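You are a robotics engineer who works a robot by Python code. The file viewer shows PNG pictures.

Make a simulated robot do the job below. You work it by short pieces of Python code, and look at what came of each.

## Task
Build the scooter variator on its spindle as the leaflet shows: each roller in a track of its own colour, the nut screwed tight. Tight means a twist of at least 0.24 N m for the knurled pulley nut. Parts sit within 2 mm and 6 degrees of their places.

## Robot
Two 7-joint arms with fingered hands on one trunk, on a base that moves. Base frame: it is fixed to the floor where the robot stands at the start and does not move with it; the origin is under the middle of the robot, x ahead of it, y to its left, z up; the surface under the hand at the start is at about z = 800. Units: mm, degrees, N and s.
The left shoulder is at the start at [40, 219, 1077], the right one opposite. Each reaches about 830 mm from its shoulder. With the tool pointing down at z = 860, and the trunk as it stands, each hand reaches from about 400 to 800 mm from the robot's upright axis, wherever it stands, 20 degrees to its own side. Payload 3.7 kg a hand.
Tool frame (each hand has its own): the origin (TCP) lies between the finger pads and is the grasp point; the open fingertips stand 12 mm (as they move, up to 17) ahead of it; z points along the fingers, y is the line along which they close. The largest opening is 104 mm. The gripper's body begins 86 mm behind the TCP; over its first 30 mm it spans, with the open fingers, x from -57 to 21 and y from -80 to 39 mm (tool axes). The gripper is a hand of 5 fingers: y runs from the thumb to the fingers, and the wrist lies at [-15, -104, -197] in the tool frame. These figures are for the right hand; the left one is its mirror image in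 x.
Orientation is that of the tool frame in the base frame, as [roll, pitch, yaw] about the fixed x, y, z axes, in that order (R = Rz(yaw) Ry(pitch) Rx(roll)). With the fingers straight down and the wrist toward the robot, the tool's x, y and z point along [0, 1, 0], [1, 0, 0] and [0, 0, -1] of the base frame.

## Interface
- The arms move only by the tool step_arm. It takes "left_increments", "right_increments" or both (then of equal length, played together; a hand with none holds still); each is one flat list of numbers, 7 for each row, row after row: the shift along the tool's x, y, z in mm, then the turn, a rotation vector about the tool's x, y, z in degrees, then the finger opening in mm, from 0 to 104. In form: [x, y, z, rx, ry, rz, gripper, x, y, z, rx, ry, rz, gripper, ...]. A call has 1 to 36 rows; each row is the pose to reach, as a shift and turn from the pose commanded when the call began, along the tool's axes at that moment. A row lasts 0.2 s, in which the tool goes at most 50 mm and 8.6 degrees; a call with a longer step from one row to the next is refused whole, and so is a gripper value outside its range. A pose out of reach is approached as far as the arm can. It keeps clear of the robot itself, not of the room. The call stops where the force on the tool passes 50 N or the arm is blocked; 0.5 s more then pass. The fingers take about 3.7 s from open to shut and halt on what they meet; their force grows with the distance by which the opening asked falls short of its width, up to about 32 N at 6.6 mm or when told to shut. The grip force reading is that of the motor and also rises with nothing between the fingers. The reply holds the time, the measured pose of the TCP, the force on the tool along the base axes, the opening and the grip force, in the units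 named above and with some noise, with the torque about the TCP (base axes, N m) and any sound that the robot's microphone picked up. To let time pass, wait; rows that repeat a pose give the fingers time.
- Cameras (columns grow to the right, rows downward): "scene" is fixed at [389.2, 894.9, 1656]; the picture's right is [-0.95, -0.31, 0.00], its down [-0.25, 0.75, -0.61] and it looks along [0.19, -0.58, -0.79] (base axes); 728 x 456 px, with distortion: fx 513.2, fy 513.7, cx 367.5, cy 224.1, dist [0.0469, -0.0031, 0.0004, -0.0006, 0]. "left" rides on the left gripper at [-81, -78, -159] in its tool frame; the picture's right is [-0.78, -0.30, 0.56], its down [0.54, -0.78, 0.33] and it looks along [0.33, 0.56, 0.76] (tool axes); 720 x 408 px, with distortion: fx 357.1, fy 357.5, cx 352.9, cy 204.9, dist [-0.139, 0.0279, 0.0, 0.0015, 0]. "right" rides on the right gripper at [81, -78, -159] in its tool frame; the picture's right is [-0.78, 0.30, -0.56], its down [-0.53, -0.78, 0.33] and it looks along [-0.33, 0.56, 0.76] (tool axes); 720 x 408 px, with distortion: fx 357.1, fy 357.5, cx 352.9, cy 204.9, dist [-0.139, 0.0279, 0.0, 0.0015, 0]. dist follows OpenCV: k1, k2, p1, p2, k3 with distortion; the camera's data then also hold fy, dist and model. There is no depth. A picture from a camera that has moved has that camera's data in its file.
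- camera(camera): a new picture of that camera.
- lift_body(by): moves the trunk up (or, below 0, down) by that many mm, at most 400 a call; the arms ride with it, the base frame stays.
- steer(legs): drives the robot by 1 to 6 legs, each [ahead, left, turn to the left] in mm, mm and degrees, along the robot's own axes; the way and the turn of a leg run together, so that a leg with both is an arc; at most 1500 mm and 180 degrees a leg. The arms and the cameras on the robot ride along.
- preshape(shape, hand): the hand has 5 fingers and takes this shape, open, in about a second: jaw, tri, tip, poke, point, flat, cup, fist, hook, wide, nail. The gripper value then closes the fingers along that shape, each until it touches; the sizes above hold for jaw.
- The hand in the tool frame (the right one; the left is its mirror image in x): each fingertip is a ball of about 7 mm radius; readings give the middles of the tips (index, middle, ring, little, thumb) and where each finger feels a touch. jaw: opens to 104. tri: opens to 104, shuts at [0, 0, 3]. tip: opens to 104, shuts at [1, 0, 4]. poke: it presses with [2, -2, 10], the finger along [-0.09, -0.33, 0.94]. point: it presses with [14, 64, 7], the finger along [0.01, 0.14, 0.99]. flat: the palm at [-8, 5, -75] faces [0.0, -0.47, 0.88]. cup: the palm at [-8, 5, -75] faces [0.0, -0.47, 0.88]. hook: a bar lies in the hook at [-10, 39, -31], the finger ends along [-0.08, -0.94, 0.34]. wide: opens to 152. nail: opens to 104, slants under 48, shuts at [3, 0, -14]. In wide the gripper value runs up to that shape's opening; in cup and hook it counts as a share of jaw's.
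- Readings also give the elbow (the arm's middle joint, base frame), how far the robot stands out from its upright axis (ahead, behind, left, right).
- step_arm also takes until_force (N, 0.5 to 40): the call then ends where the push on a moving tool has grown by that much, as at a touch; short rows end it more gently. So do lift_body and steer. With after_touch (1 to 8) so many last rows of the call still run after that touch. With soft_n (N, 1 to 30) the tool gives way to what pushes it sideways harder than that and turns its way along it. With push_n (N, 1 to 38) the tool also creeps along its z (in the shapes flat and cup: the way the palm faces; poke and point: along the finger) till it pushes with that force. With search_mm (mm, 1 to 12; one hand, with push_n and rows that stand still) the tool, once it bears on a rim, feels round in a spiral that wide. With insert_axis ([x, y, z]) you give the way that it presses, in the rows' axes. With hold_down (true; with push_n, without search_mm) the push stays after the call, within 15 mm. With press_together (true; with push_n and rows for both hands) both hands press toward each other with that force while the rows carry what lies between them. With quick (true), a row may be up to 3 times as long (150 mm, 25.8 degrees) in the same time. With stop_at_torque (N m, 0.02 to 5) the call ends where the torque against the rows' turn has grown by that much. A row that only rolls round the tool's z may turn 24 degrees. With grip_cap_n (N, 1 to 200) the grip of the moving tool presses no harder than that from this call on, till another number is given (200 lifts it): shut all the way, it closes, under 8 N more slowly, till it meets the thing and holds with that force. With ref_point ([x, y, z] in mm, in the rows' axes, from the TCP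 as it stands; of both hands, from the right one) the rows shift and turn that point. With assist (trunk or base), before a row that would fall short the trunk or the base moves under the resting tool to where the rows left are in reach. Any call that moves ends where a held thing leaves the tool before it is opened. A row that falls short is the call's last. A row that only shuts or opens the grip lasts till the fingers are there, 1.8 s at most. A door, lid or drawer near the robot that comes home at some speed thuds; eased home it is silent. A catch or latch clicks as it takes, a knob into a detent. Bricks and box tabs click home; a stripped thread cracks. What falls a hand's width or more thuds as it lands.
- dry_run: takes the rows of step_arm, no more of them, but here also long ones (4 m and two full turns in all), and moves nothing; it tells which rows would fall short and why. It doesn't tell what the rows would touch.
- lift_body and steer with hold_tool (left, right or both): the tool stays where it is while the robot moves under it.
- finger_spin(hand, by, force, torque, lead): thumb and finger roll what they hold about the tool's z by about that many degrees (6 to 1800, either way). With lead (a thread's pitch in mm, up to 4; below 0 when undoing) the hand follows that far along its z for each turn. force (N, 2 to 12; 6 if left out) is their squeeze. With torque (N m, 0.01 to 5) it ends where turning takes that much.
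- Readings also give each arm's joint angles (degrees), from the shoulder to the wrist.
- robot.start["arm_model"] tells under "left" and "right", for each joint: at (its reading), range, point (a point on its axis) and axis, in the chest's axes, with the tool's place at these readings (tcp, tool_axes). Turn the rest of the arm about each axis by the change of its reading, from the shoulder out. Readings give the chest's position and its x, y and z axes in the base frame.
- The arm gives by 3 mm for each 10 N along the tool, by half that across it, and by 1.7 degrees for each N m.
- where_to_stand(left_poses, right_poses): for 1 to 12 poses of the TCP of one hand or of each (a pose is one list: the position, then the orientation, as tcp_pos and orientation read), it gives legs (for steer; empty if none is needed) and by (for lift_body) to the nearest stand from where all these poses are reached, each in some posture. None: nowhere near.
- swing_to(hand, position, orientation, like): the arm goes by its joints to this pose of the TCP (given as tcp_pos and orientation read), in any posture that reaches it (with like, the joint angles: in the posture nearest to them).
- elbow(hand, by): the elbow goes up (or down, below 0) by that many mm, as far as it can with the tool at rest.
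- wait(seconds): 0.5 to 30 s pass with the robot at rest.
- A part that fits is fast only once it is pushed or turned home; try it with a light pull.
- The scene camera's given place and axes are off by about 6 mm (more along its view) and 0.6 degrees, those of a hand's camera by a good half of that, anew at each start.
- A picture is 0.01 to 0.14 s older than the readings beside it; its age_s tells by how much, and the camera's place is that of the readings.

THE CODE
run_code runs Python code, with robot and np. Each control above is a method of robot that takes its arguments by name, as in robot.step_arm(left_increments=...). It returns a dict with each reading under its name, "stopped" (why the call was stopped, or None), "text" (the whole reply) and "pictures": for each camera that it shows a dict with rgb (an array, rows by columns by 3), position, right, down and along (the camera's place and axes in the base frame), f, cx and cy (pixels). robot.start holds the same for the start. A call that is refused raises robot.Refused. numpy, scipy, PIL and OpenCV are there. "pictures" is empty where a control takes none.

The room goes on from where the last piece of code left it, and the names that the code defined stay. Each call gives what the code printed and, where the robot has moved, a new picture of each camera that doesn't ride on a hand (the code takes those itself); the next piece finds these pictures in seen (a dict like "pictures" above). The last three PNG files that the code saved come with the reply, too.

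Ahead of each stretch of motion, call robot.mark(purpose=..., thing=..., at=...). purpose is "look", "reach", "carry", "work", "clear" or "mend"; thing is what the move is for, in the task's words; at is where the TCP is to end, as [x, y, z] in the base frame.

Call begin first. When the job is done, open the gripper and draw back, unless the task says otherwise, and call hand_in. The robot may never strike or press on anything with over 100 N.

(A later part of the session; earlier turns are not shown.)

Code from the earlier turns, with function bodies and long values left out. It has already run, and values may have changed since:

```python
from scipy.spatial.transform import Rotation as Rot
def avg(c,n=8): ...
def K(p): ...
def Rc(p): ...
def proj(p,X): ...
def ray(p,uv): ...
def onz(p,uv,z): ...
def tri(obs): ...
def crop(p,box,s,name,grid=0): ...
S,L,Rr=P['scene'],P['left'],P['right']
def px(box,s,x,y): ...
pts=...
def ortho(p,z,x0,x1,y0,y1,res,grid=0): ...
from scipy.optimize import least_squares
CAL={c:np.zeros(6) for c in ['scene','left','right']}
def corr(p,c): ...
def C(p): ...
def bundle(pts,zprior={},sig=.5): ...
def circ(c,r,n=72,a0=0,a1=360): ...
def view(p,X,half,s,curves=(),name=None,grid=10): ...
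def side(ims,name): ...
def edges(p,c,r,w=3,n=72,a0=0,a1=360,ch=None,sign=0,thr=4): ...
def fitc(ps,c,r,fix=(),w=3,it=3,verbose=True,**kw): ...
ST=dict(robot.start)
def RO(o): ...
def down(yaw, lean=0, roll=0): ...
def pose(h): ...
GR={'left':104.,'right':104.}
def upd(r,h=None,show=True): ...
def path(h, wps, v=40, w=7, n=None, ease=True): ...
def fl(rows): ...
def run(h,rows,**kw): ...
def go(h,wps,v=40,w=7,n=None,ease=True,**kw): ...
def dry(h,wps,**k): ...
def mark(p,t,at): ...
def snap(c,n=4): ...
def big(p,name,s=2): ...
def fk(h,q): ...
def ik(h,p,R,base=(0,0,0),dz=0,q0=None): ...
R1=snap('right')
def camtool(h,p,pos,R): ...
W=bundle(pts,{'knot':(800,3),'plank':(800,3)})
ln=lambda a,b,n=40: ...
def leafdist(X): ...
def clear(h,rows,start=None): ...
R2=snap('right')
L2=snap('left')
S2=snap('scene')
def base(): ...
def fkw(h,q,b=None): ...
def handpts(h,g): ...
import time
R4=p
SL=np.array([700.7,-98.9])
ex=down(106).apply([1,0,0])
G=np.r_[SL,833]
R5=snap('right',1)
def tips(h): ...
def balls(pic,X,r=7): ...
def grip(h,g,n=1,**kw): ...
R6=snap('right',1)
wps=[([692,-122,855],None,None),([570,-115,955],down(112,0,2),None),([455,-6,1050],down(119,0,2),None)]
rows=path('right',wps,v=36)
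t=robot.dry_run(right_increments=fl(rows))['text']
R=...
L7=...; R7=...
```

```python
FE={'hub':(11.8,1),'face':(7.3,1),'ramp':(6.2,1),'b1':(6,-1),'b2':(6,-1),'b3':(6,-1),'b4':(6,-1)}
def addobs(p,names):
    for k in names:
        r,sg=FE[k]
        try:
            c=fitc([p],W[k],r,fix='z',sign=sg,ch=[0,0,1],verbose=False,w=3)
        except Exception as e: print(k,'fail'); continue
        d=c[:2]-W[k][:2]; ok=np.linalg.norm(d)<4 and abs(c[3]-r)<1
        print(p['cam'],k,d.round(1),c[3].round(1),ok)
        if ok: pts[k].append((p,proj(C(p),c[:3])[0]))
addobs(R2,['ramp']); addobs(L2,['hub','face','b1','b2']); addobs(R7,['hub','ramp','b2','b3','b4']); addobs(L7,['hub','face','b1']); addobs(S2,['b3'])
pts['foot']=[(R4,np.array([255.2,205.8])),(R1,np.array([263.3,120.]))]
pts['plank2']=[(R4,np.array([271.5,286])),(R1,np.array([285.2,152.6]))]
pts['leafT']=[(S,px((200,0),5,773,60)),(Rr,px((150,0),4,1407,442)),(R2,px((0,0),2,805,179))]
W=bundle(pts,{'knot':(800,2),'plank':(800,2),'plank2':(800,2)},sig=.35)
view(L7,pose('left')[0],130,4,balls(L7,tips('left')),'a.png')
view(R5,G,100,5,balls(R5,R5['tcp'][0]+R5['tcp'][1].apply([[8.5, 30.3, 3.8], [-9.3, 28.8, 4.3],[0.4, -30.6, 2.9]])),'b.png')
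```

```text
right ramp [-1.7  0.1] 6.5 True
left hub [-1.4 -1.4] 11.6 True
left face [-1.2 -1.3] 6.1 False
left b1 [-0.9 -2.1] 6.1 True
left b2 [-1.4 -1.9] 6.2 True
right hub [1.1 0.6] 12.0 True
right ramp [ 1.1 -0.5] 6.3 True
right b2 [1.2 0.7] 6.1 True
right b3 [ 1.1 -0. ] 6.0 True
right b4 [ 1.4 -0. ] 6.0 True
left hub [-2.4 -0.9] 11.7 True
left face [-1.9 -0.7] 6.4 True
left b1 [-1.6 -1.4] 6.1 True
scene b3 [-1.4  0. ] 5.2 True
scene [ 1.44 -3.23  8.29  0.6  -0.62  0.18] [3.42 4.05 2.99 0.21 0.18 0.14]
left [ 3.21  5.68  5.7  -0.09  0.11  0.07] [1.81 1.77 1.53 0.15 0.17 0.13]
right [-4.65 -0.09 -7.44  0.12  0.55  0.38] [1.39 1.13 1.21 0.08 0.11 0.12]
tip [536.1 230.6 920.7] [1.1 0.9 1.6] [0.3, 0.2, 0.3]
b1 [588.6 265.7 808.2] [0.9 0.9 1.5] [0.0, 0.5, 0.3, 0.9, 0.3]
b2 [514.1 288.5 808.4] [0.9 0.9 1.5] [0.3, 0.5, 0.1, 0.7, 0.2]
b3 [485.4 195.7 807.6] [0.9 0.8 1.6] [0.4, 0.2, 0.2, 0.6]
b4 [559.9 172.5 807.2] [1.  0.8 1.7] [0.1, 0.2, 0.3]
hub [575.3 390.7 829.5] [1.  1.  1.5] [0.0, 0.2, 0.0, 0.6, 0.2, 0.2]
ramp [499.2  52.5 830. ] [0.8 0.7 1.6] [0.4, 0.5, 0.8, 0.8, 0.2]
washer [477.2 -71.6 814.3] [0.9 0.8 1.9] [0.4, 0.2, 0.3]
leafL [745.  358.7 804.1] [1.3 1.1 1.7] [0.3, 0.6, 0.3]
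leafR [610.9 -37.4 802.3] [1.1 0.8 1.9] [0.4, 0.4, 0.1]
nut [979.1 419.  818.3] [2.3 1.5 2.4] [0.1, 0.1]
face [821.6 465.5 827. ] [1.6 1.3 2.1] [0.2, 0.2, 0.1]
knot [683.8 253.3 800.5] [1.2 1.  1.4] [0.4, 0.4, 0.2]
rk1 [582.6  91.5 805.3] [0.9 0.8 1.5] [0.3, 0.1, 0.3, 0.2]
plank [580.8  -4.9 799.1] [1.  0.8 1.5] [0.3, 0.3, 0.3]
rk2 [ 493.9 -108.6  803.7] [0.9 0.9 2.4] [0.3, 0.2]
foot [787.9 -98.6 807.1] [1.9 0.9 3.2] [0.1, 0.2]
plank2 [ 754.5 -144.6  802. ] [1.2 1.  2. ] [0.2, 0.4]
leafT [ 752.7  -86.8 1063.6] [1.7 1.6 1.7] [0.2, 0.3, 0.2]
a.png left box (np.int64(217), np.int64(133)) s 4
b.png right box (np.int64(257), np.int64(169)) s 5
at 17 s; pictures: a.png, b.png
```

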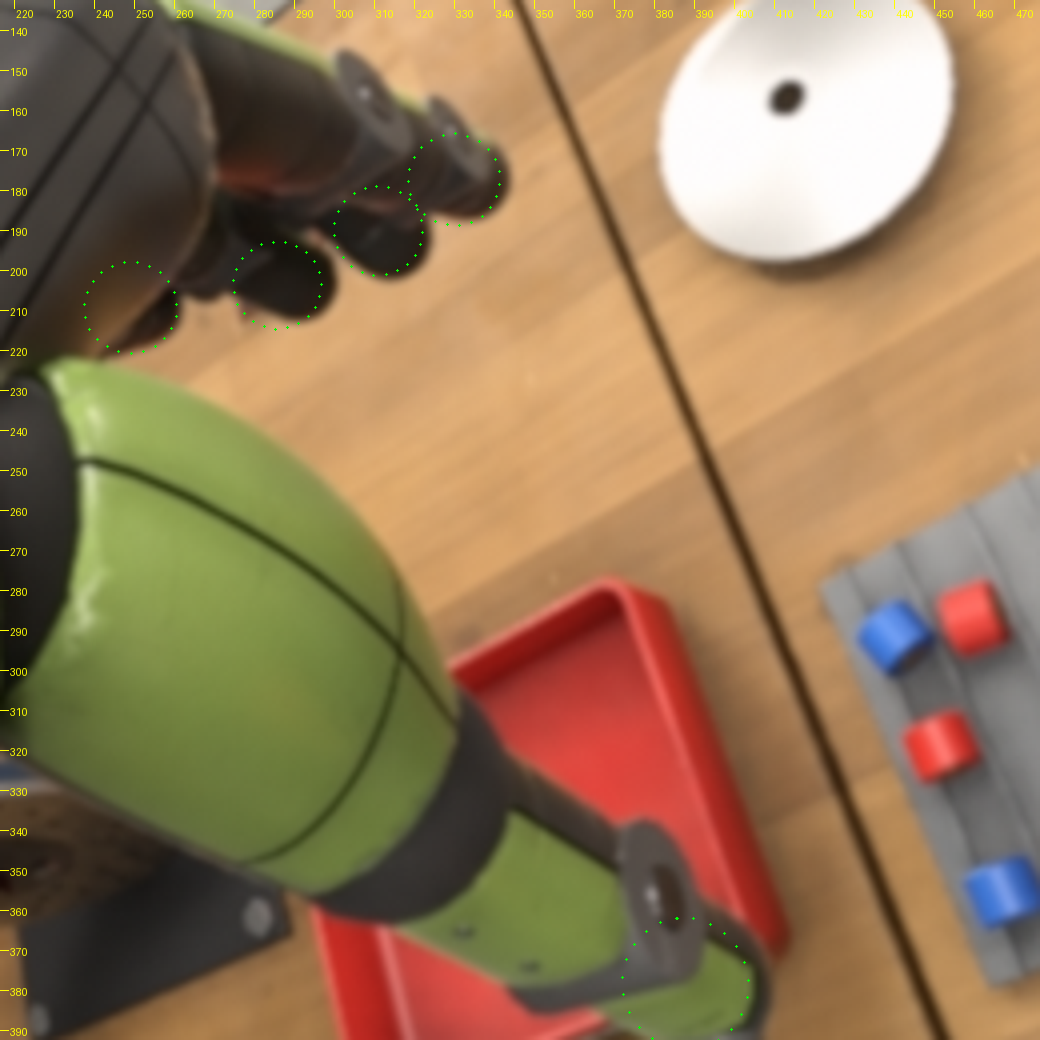

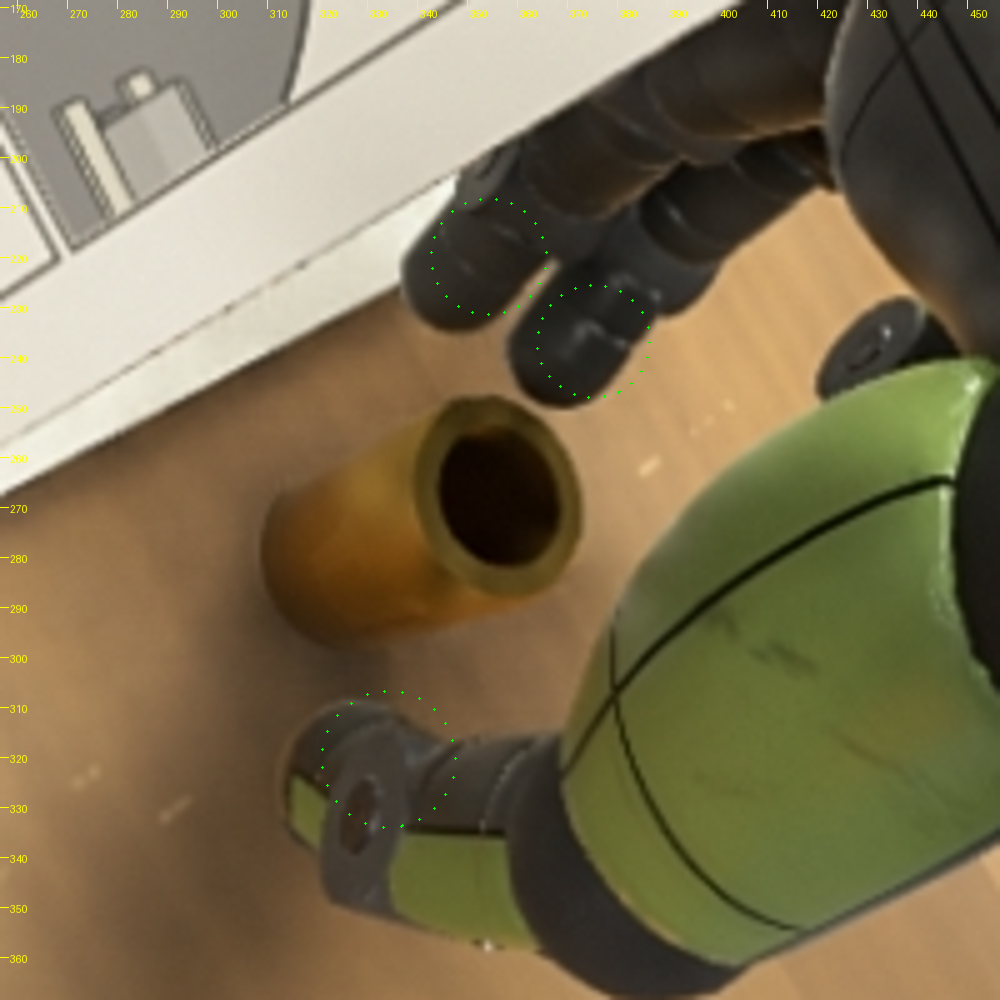

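```python
for p,h in ((Rr,'right'),(L,'left')): p['tcp']=(np.array(robot.start[h+'_tcp_pos']),RO(robot.start[h+'_orientation']))
for nm in ['Rr','R1','R2','R4','R5','R6','R7','L','L2','L7']:
    p=globals()[nm]; a,b=camtool(p['cam'],p,*p['tcp']); print(nm,a.round(1),Rot.from_matrix(b).as_euler('xyz',degrees=True).round(2))
```

```text
Rr [  81.7  -79.5 -157.5] [ 23.59  33.95 159.06]
R1 [  80.8  -79.4 -159.5] [ 23.54  33.86 159.15]
R2 [  80.9  -79.6 -159.9] [ 23.51  33.85 159.15]
R4 [  81.7  -80.8 -159.3] [ 23.71  33.92 159.27]
R5 [  81.7  -78.6 -159.2] [ 23.51  33.88 159.1 ]
R6 [  81.6  -78.9 -159.1] [ 23.62  33.88 159.11]
R7 [  80.4  -78.4 -158.2] [ 23.8   33.88 159.19]
L [ -81.8  -77.6 -158.1] [  23.45  -34.07 -159.05]
L2 [ -82.4  -77.  -158.1] [  23.43  -33.89 -159.05]
L7 [ -82.9  -78.1 -157.8] [  23.75  -33.88 -159.21]
at 17 s; pictures: none, as the robot has not moved
```

```python
NOM={}
for h,ps in (('right',[Rr,R1,R2,R4,R5,R6,R7]),('left',[L,L2,L7])):
    ab=[camtool(h,p,*p['tcp']) for p in ps]
    NOM[h]=(np.array([81.2 if h=='right' else -81.2,-78.3,-158.7]),Rot.from_matrix([b for a,b in ab]).mean())
def viatcp(p):
    if p['cam']=='scene': return p
    q=dict(p); t,R=p['tcp']; q['position']=t+R.apply(NOM[p['cam']][0]); q['right'],q['down'],q['along']=(R*NOM[p['cam']][1]).as_matrix().T; return q
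def tcpvia(p):
    R=Rot.from_matrix(Rc(p).T)*NOM[p['cam']][1].inv(); return p['position']-R.apply(NOM[p['cam']][0]),R
def toolcam(h):
    q=dict(Rr if h=='right' else L); q['position']=NOM[h][0]; q['right'],q['down'],q['along']=NOM[h][1].as_matrix().T; return q
TIPS={'right':[([8.5,30.3,3.8],px((257,169),5,460,272)),([-9.3,28.8,4.3],px((257,169),5,565,350)),([0.4,-30.6,2.9],px((257,169),5,347,768)),],
'left':[([-5.7,58.3,3.2],px((217,133),4,463,177)),([10.1,59.7,3.7],px((217,133),4,385,235)),([28.9,60,0],px((217,133),4,293,279))]}
def bundle2(pts,zprior={},sig=.3,conv=lambda p:p,ps=(.6,.06),tipsig=1.5,show=True):
    names=list(pts); X0=[W[k] if k in W else tri(pts[k])[0] for k in names]; cams=list(CAL)
    pics={id(p):conv(p) for k in names for p,uv in pts[k]}; mv=[i for i,p in pics.items() if p['cam']!='scene']
    ob={i:([j for j,k in enumerate(names) for p,uv in pts[k] if id(p)==i],np.array([uv for k in names for p,uv in pts[k] if id(p)==i])) for i in pics}
    n0=18+3*len(names)
    def f(v):
        cal={c:v[6*i:6*i+6] for i,c in enumerate(cams)}; r=[]; X=v[18:n0].reshape(-1,3); D=dict(zip(mv,v[n0:].reshape(-1,6)))
        for c in cams: r+=list(cal[c]/(np.array([6,6,10,.6,.6,.6])*(1 if c=='scene' else .55)))
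        for i,p in pics.items():
            d=D.get(i,np.zeros(6)); r+=list(d/np.repeat(ps,3))
            r+=list(((proj(corr(p,cal[p['cam']]+d),X[ob[i][0]])-ob[i][1])/sig).ravel())
        for k in zprior: r.append((X[names.index(k),2]-zprior[k][0])/zprior[k][1])
        for h in TIPS: r+=list(((proj(corr(toolcam(h),cal[h]),[a for a,b in TIPS[h]])-[b for a,b in TIPS[h]])/tipsig).ravel())
        return np.array(r)
    s=least_squares(f,np.r_[np.concatenate([CAL[c] for c in cams]),np.concatenate(X0),np.zeros(6*len(mv))],loss='soft_l1',f_scale=2,max_nfev=25)
    sd=np.sqrt(np.diag(np.linalg.inv(s.jac.T@s.jac))); print('cost',s.cost.round(1))
    for i,c in enumerate(cams): CAL[c]=s.x[6*i:6*i+6]; print(c,CAL[c].round(2),sd[6*i:6*i+6].round(2))
    out={k:s.x[18+3*i:21+3*i] for i,k in enumerate(names)}
    print({k:out[k].round(1).tolist() for k in (names if show else ['tip','hub','face','ramp'])})
    return out
ZP={'knot':(800,2),'plank':(800,2),'plank2':(800,2)}
for conv in (viatcp,lambda p:p):
    for ps in ((.05,.005),(.6,.06)): Wn=bundle2(pts,ZP,conv=conv,ps=ps,show=False)
W=Wn
```

```text
cost 72.0
scene [-3.19 -6.41  2.88  0.48 -0.38 -0.25] [3.15 3.62 2.4  0.19 0.17 0.13]
left [ 3.8   2.35  3.   -0.57  0.02 -0.16] [0.91 0.82 1.31 0.13 0.15 0.08]
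right [-0.09 -1.85 -7.63 -0.06  0.21  0.1 ] [0.58 0.63 0.88 0.08 0.08 0.09]
{'tip': [537.5, 229.0, 922.2], 'hub': [575.3, 390.4, 829.6], 'face': [821.9, 467.7, 826.6], 'ramp': [500.0, 50.5, 831.2]}
cost 25.4
scene [-0.25 -2.1   6.08  0.73 -0.58 -0.04] [3.35 3.64 2.85 0.2  0.18 0.17]
left [ 3.62  3.85  4.33 -0.25  0.06 -0.17] [0.96 0.9  1.59 0.19 0.18 0.1 ]
right [-0.55 -0.85 -6.84  0.17  0.32  0.1 ] [0.69 0.76 1.21 0.12 0.13 0.13]
{'tip': [538.0, 228.8, 921.0], 'hub': [576.2, 390.2, 829.3], 'face': [822.7, 466.4, 827.2], 'ramp': [501.4, 50.0, 830.0]}
cost 55.2
scene [ 1.6  -4.81  8.05  0.64 -0.64  0.19] [3.1  3.48 2.32 0.19 0.17 0.12]
left [ 3.29  4.76  4.56 -0.01  0.07 -0.  ] [0.9  0.76 1.27 0.13 0.14 0.08]
right [-1.81 -0.98 -8.47  0.09  0.46  0.39] [0.68 0.61 0.89 0.07 0.09 0.09]
{'tip': [536.7, 229.7, 922.7], 'hub': [575.7, 389.7, 832.2], 'face': [821.7, 464.3, 829.4], 'ramp': [499.6, 51.7, 832.5]}
cost 27.9
scene [-0.71 -3.09  8.99  0.74 -0.51  0.09] [3.36 3.66 2.87 0.2  0.18 0.17]
left [ 3.31  4.44  4.39 -0.11  0.15 -0.1 ] [0.96 0.89 1.6  0.19 0.18 0.1 ]
right [-0.82 -0.97 -6.4   0.09  0.37  0.25] [0.71 0.77 1.25 0.12 0.13 0.13]
{'tip': [537.2, 228.2, 921.7], 'hub': [575.9, 388.8, 830.3], 'face': [821.8, 464.0, 828.2], 'ramp': [500.3, 50.3, 831.5]}
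at 17 s; pictures: none, as the robot has not moved
```

```python
FC=np.array([822.2,465.2])
mark('reach','fixed face',[*FC,800])
upd(robot.preshape(shape='wide',hand='left'),'left'); GR['left']=152.; print(ST['left_fingertips'])
R=down(68)
wps=[([775,485,940],R,145),([*FC,845],R,140)]
rows=path('left',wps); print(clear('left',rows)); t=robot.dry_run(left_increments=fl(rows))['text']; print(t)
if t.startswith('every'):
    run('left',rows); print(ST['left_fingertips'],ST['left_elbow'],ST['left_joint angles'])
    L8=snap('left',1); time.sleep(.5); L8=snap('left'); big(L8,'a.png'); S8=snap('scene',2)
    fr=fitc([L8],[*FC,817],57.7,fix='r',ch=[0,0,1],sign=-1,w=5); fh=fitc([L8],[*FC,827],7.3,fix='z',sign=1,w=5)
    view(S8,[*FC,880],80,6,[],'b.png')
```

```text
left pos [608.0, 541.5, 1088.3] ori [-180.0, -0.1, 73.7] F [-0.1, -0.5, -0.6] T [0.03, 0.01, -0.03] w 149.7 g 0.0
  t 18.1 stopped None {'right_touch': [[6.7, 8.2, 2.9], [-7.2, 10.7, 2.9], None, None, [0.7, -12.2, 3.2]]}
[[-6.5, 82.0, -13.0], [10.4, 82.9, -11.7], [27.9, 79.6, -13.0], [45.5, 73.7, -33.5], [1.6, -83.8, -14.1]]
[244. 215. 182. 152. 128. 110. 103. 105. 101.  98.]
every row is in reach
left fingertips at the last pose, as now bent (base frame): [[894.0, 428.0, 859.0], [901.0, 444.0, 858.0], [904.0, 461.0, 859.0], [906.0, 478.0, 880.0], [743.0, 497.0, 860.0]]
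left pos [822.1, 463.1, 847.3] ori [-179.8, 0.2, 68.0] F [-0.7, 0.1, -0.6] T [0.0, 0.0, -0.02] w 139.1 g 0.1
  t 21.2 stopped None {'right_touch': [[5.6, 7.9, 4.3], [-6.8, 9.8, 4.6], None, None, [-0.2, -12.1, 3.0]], "left joints allow a turn about the tool's z of": [0.0, -70.0]}
[[-6.1, 76.9, -9.3], [10.6, 76.8, -8.4], [26.4, 77.7, -10.2], [44.3, 72.9, -32.1], [-0.1, -78.4, -9.0]] [459.9, 576.2, 1150.2] [-65.4, 130.2, 34.9, 63.5, 130.1, -30.8, -11.7]
[824.18 465.86 813.6   57.7 ] n [59] mad 0.1
[822.   464.78 827.     7.03] n [72] mad 0.06
b.png scene box (np.int64(141), np.int64(176)) s 6
at 21 s; pictures: scene, a.png, b.png
```

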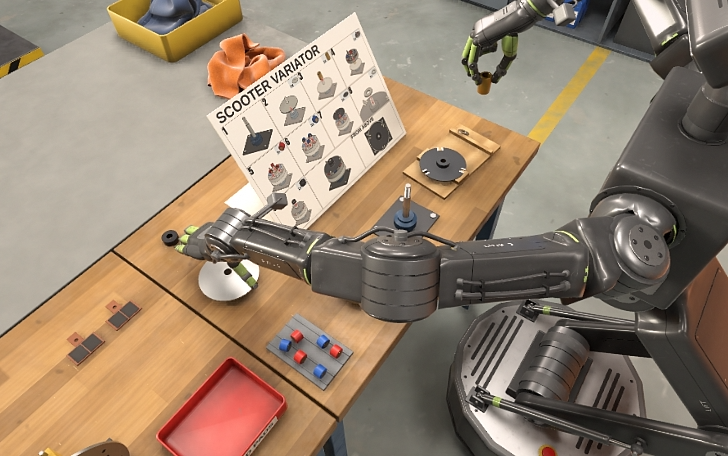

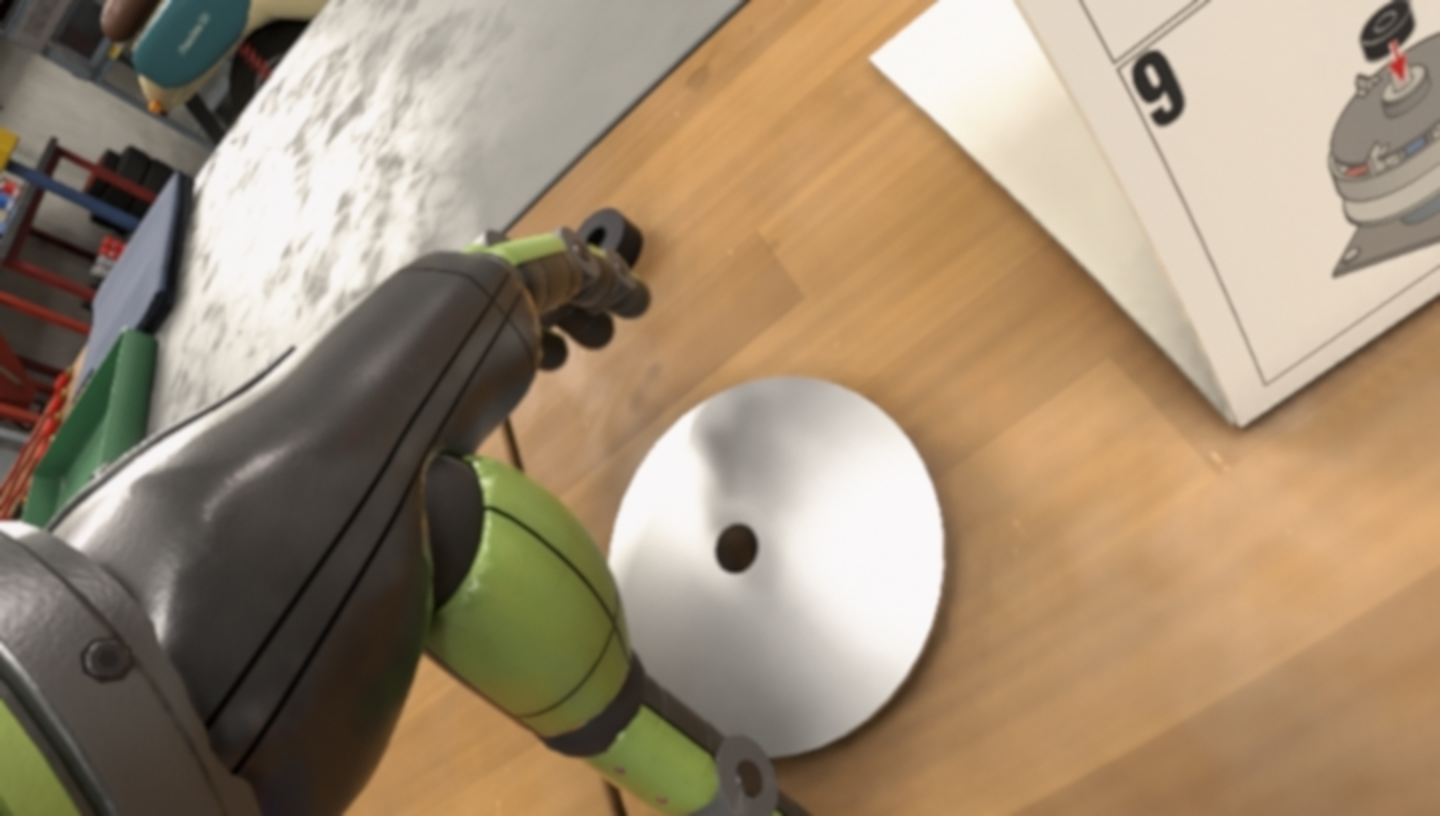

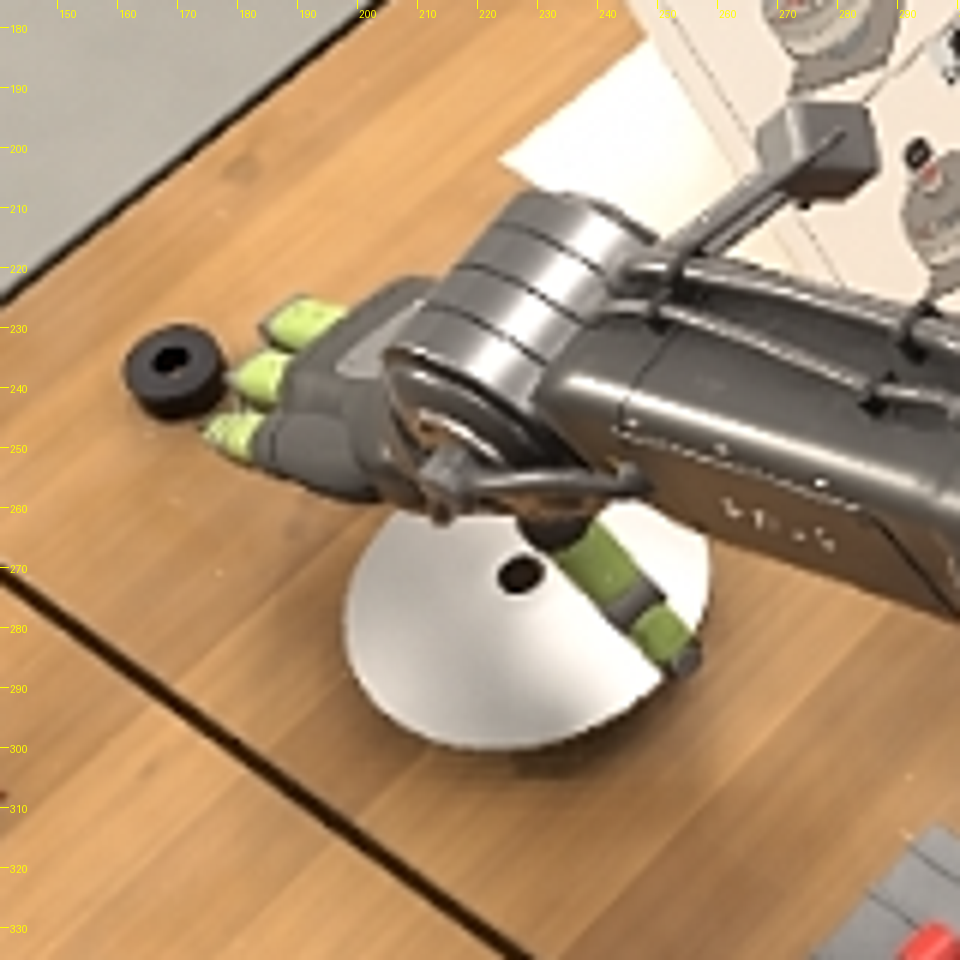

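```python
fr=fitc([L8,L7,L2,S],[*FC,816],57.5,ch=[0,0,1],sign=-1,w=4); fh=fitc([L8,L7,S],[*FC,827],7.3,sign=1,w=2)
SP=W['tip'].copy()
for yaw in (68,55,40,25):
    print(yaw); dry('left',[([*FC,803],None,None),([*FC,870],None,None),([690,400,950],down((68+yaw)/2),None),([*SP[:2],950],down(yaw),None),([*SP[:2],835],None,None)],v=48)
view(L8,[*FC,816],110,4,[circ(fr[:3],fr[3]),circ([*fr[:2],800],fr[3])],'a.png')
view(S8,[*FC,816],40,12,[circ(fr[:3],fr[3]),circ([*fr[:2],800],fr[3])],'b.png')
crop(Rr,(290,0,400,60),10,'c.png')
```

```text
[822.56 463.85 816.29  57.5 ] n [43, 72, 72, 72] mad 0.25
[821.66 464.6  827.63   6.98] n [72, 72, 72] mad 0.18
68
19 rows: every row is in reach
left fingertips at the last pose, as now bent (base frame): [[605.0, 195.0, 842.0], [611.0, 211.0, 841.0], [618.0, 225.0, 844.0], [620.0, 243.0, 865.0], [463.0, 259.0, 842.0]]
55
19 rows: every row is in reach
left fingertips at the last pose, as now bent (base frame): [[595.0, 180.0, 842.0], [605.0, 194.0, 841.0], [615.0, 207.0, 844.0], [621.0, 224.0, 865.0], [472.0, 274.0, 842.0]]
40
19 rows: every row is in reach
left fingertips at the last pose, as now bent (base frame): [[580.0, 167.0, 842.0], [593.0, 178.0, 841.0], [606.0, 187.0, 844.0], [616.0, 202.0, 865.0], [485.0, 289.0, 842.0]]
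25
19 rows: every row is in reach
left fingertips at the last pose, as now bent (base frame): [[563.0, 157.0, 842.0], [578.0, 164.0, 841.0], [593.0, 170.0, 844.0], [606.0, 182.0, 865.0], [503.0, 300.0, 842.0]]
a.png left box (np.int64(267), np.int64(167)) s 4
b.png scene box (np.int64(188), np.int64(235)) s 12
at 21 s; pictures: scene, a.png, b.png, c.png
```

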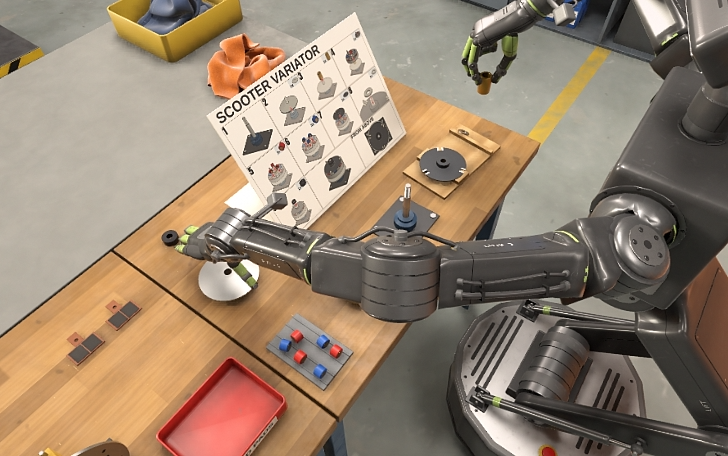

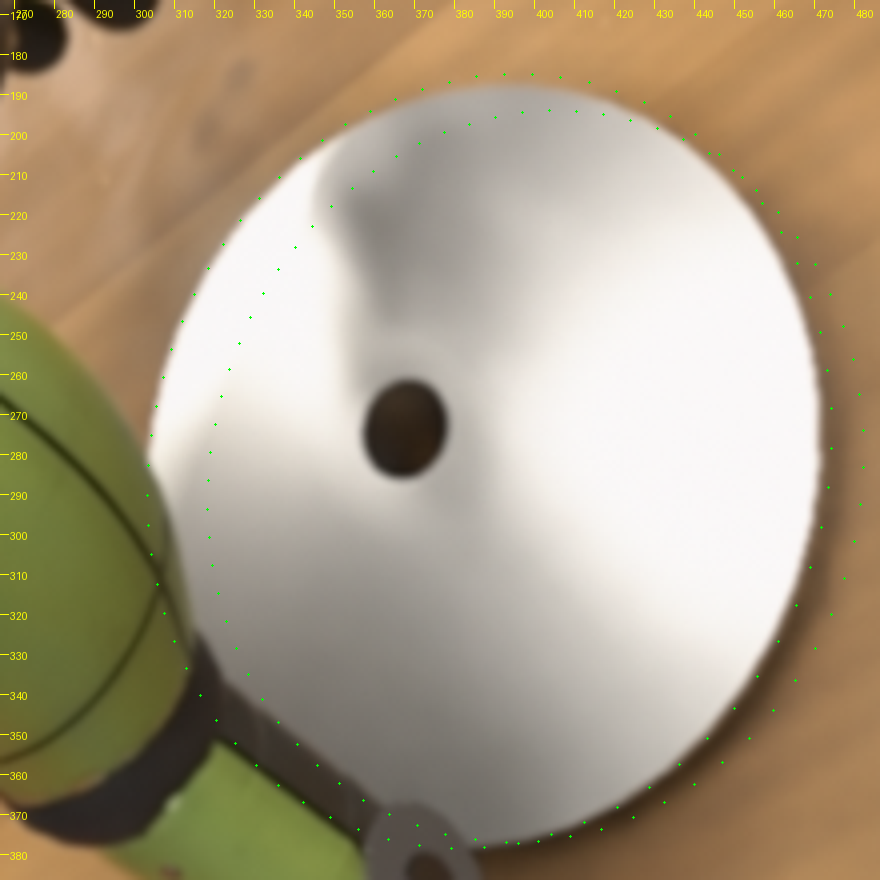

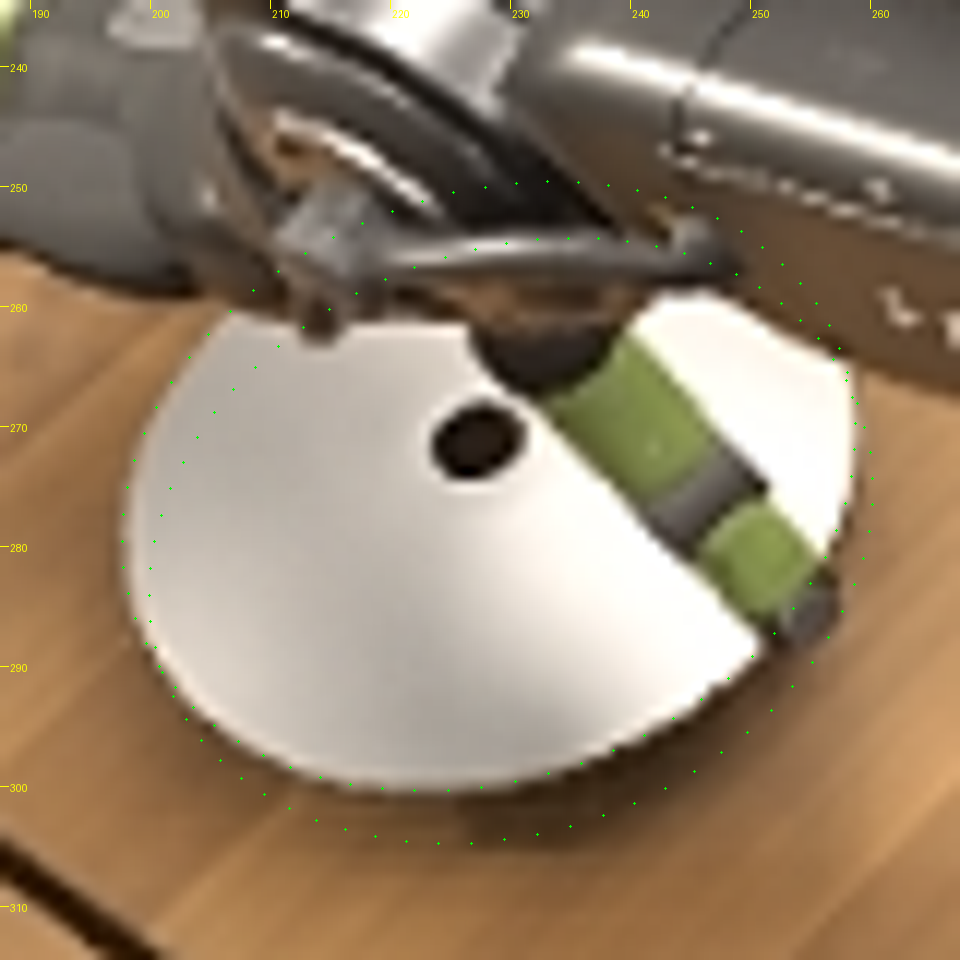

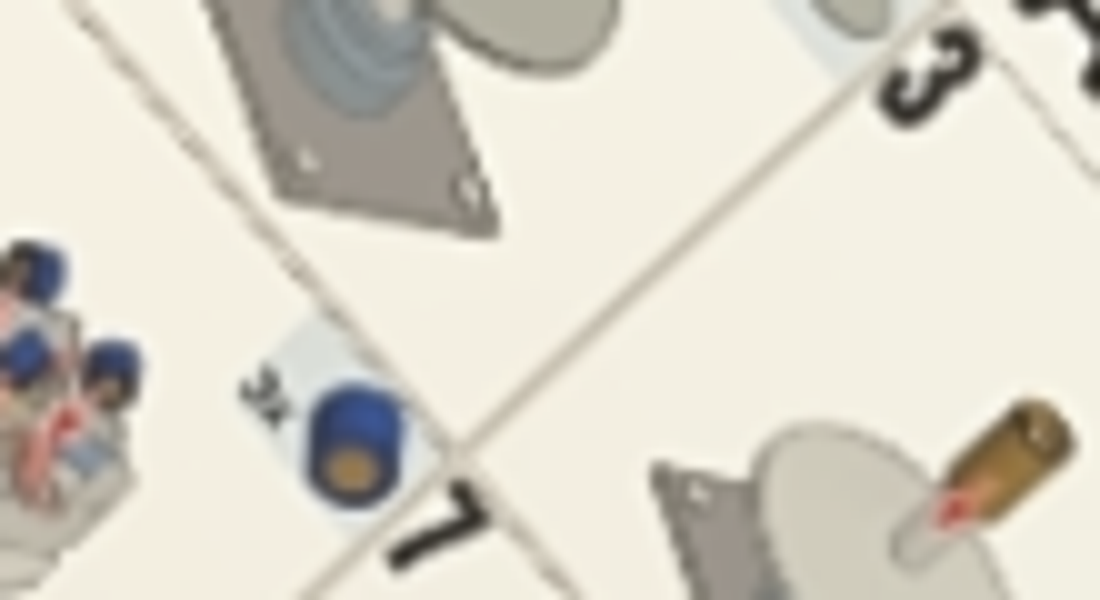

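```python
FC=np.array([822.2,464.9]); R=down(68); ex=R.apply([1,0,0])
G=np.r_[FC,810.5]-3*ex
mark('reach','fixed face',G)
go('left',[(G,R,130)],v=15)
print(ST['left_fingertips'])
grip('left',0,1,grip_cap_n=18)
print(ST['left_fingertips'])
L9=snap('left',1); big(L9,'a.png'); S9=snap('scene',1); view(S9,[*FC,830],50,10,[],'b.png')
```

```text
left pos [818.1, 462.9, 809.8] ori [179.8, 0.0, 67.9] F [-0.6, -0.3, -0.4] T [0.03, -0.01, 0.02] w 128.8 g 0.0
  t 22.5 stopped None {'right_touch': [[5.7, 7.7, 4.2], [-6.5, 9.8, 4.4], None, None, [0.1, -11.6, 3.1]], "left joints allow a turn about the tool's z of": [0.0, -10.0]}
[[-6.3, 67.9, -4.1], [10.5, 70.1, -4.0], [27.1, 71.9, -7.0], [42.7, 68.7, -28.0], [0.1, -66.3, -2.9]]
left pos [819.1, 463.8, 810.3] ori [179.8, 0.0, 67.9] F [0.2, -0.3, 2.2] T [0.03, 0.01, -0.02] w 108.2 g 18.2
  t 24.0 stopped None {'left_mean force': [0.41, -0.24, 1.11], 'left_touch': [[-7.0, 57.3, -3.3], [10.5, 58.2, 2.4], [24.4, 53.8, 0.1], None, [-0.1, -53.2, -4.6]], 'right_mean force': [0.05, 0.18, -0.92], 'right_touch': [[6.4, 7.7, 3.3], [-6.8, 11.0, 4.2], None, None, [-0.5, -11.9, 3.4]], "left joints allow a turn about the tool's z of": [0.0, -10.0]}
[[-6.1, 62.3, 1.6], [10.8, 60.9, 3.0], [28.0, 59.4, -0.3], [42.8, 55.4, -18.2], [-0.2, -61.2, 0.8]]
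b.png scene box (np.int64(177), np.int64(221)) s 10
at 24 s; pictures: scene, a.png, b.png
```

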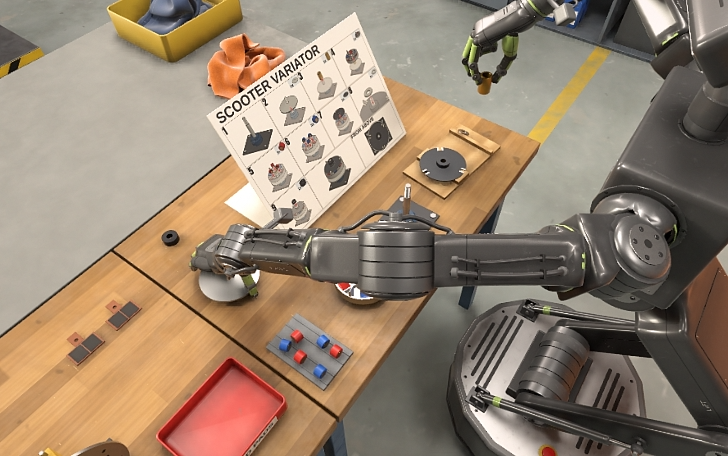

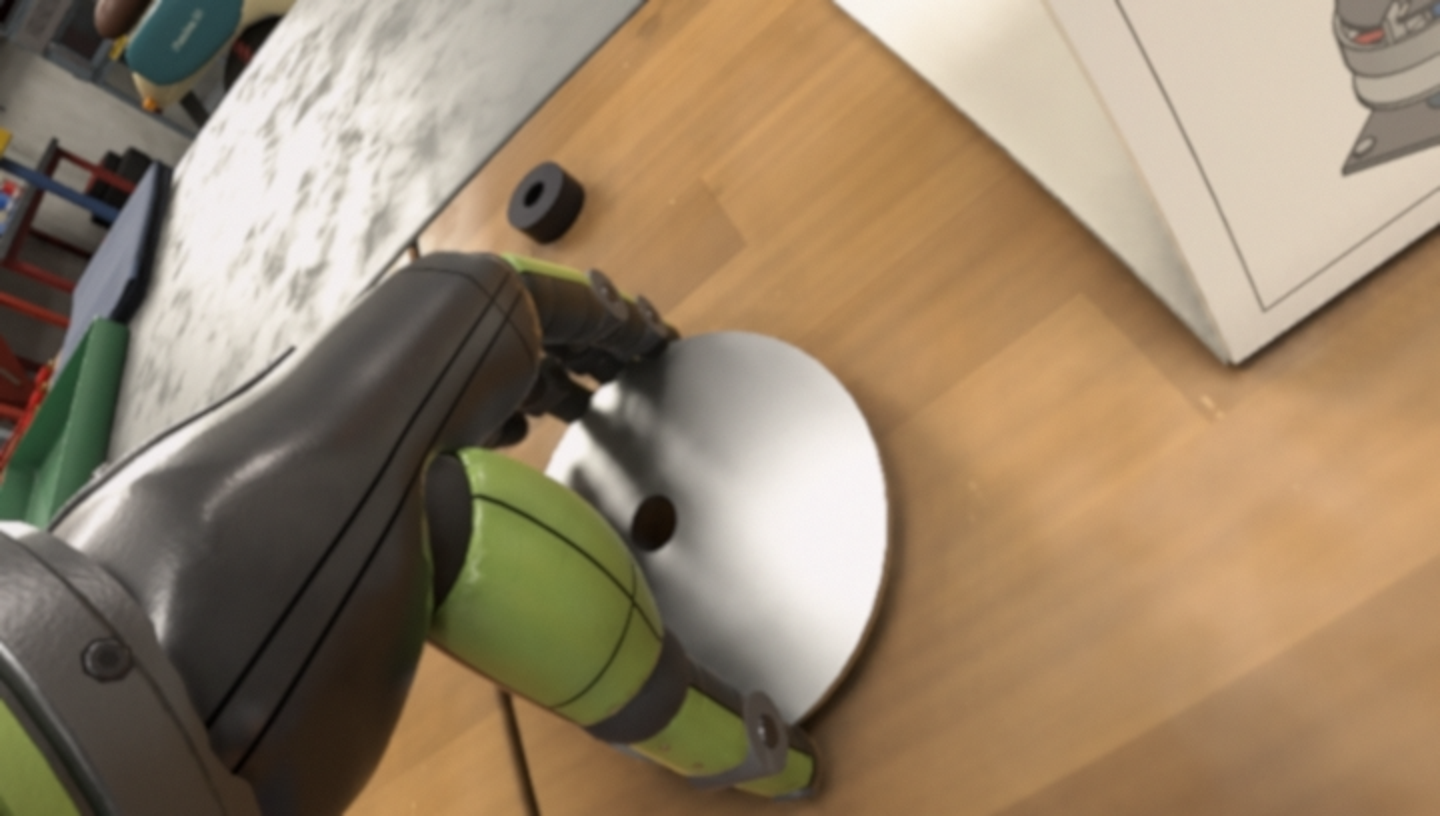

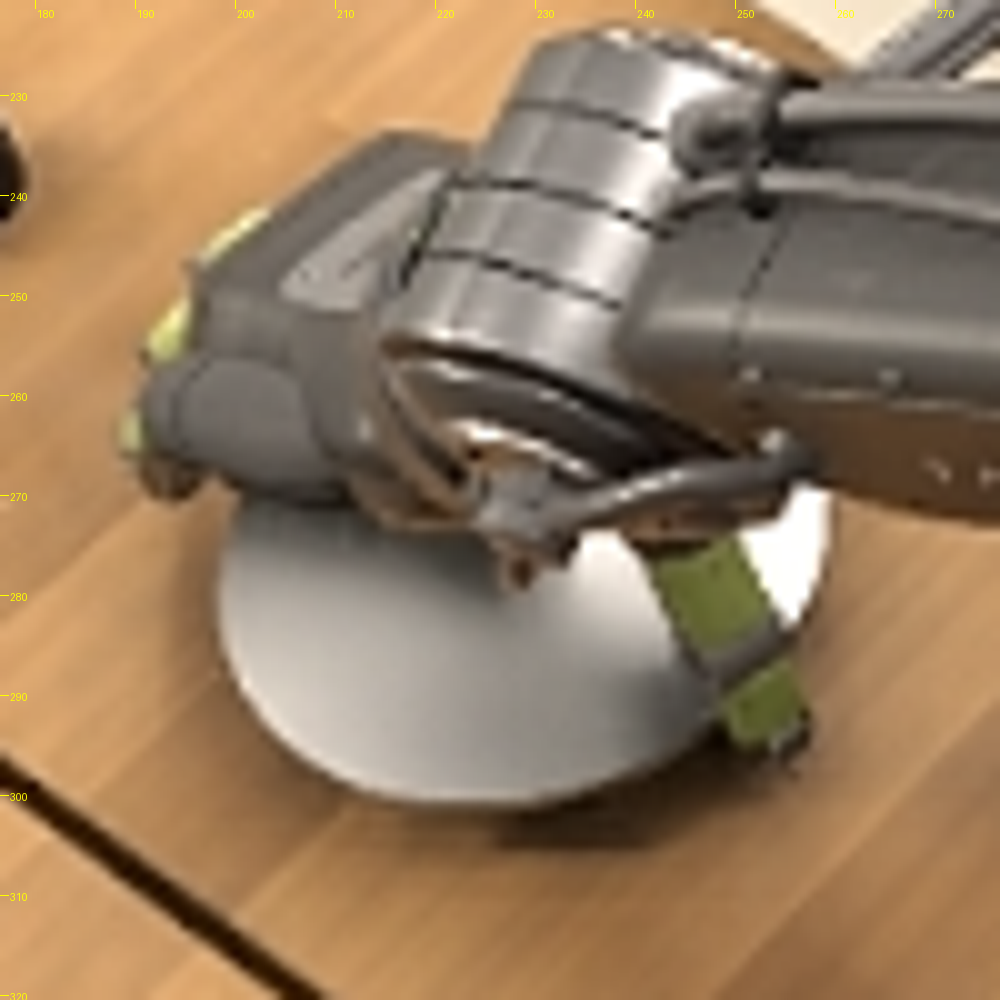

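```python
def intool(p,X): t,R=tcpvia(p); return R.inv().apply(np.array(X)-t)
fr=fitc([L9],[*FC,815],57,fix='z',ch=[0,0,1],sign=-1,w=5,a0=170,a1=330); fh=fitc([L9],[*FC,827],7.1,fix='z',sign=1,w=5)
print(intool(L9,fr[:3]),intool(L9,fh[:3]))
off=intool(L9,fh[:3]); off[2]=0
Rp=down(45); A=np.r_[SP[:2],944]-Rp.apply(off)
p0=pose('left')[0]
wps=[(p0+[-3,1,30],None,None),([690,410,935],down(58),None),(A+[25,40,8],down(48),None),(A,Rp,None)]
rows=path('left',wps,v=32); print(clear('left',rows)); t=robot.dry_run(left_increments=fl(rows))['text']; print(t)
if t.startswith('every'):
    mark('carry','fixed face',[*SP[:2],840])
    run('left',rows); print(ST['left_joint angles'],ST['left_elbow'])
    time.sleep(.3); L10=snap('left'); R10=snap('right'); S10=snap('scene'); big(L10,'a.png'); big(R10,'b.png')
```

```text
[819.28 466.23 815.    56.75] n [68] mad 0.04
[817.63 465.24 827.     7.  ] n [72] mad 0.05
[ 4.57817481 -0.52474906 -5.75584556] [  3.00800508  -1.65563639 -17.7541473 ]
[ 95.  96.  93.  87.  89.  99. 113. 125. 136. 145. 155. 164. 172. 178.
 179. 180.]
every row is in reach
left fingertips at the last pose, as now bent (base frame): [[577.0, 176.0, 942.0], [588.0, 189.0, 940.0], [599.0, 202.0, 943.0], [607.0, 215.0, 961.0], [494.0, 267.0, 942.0]]
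left pos [538.6, 226.7, 940.7] ori [-179.9, 0.3, 45.1] F [0.2, 0.4, -2.3] T [-0.02, 0.0, 0.0] w 101.0 g 18.0
  t 28.3 stopped None {'left_touch': [[-5.8, 55.3, -3.2], [11.0, 55.8, 0.4], [25.5, 53.1, 0.4], None, [0.6, -55.3, -3.3]], 'right_touch': [[5.5, 7.5, 3.2], [-7.0, 8.6, 2.6], None, None, [-0.8, -13.6, 3.7]], "left joints allow a turn about the tool's z of": [120.0, -60.0]}
[-33.5, 136.7, 37.0, 130.0, 82.8, -34.7, 56.4] [397.3, 564.8, 1267.7]
at 28 s; pictures: scene, a.png, b.png
```

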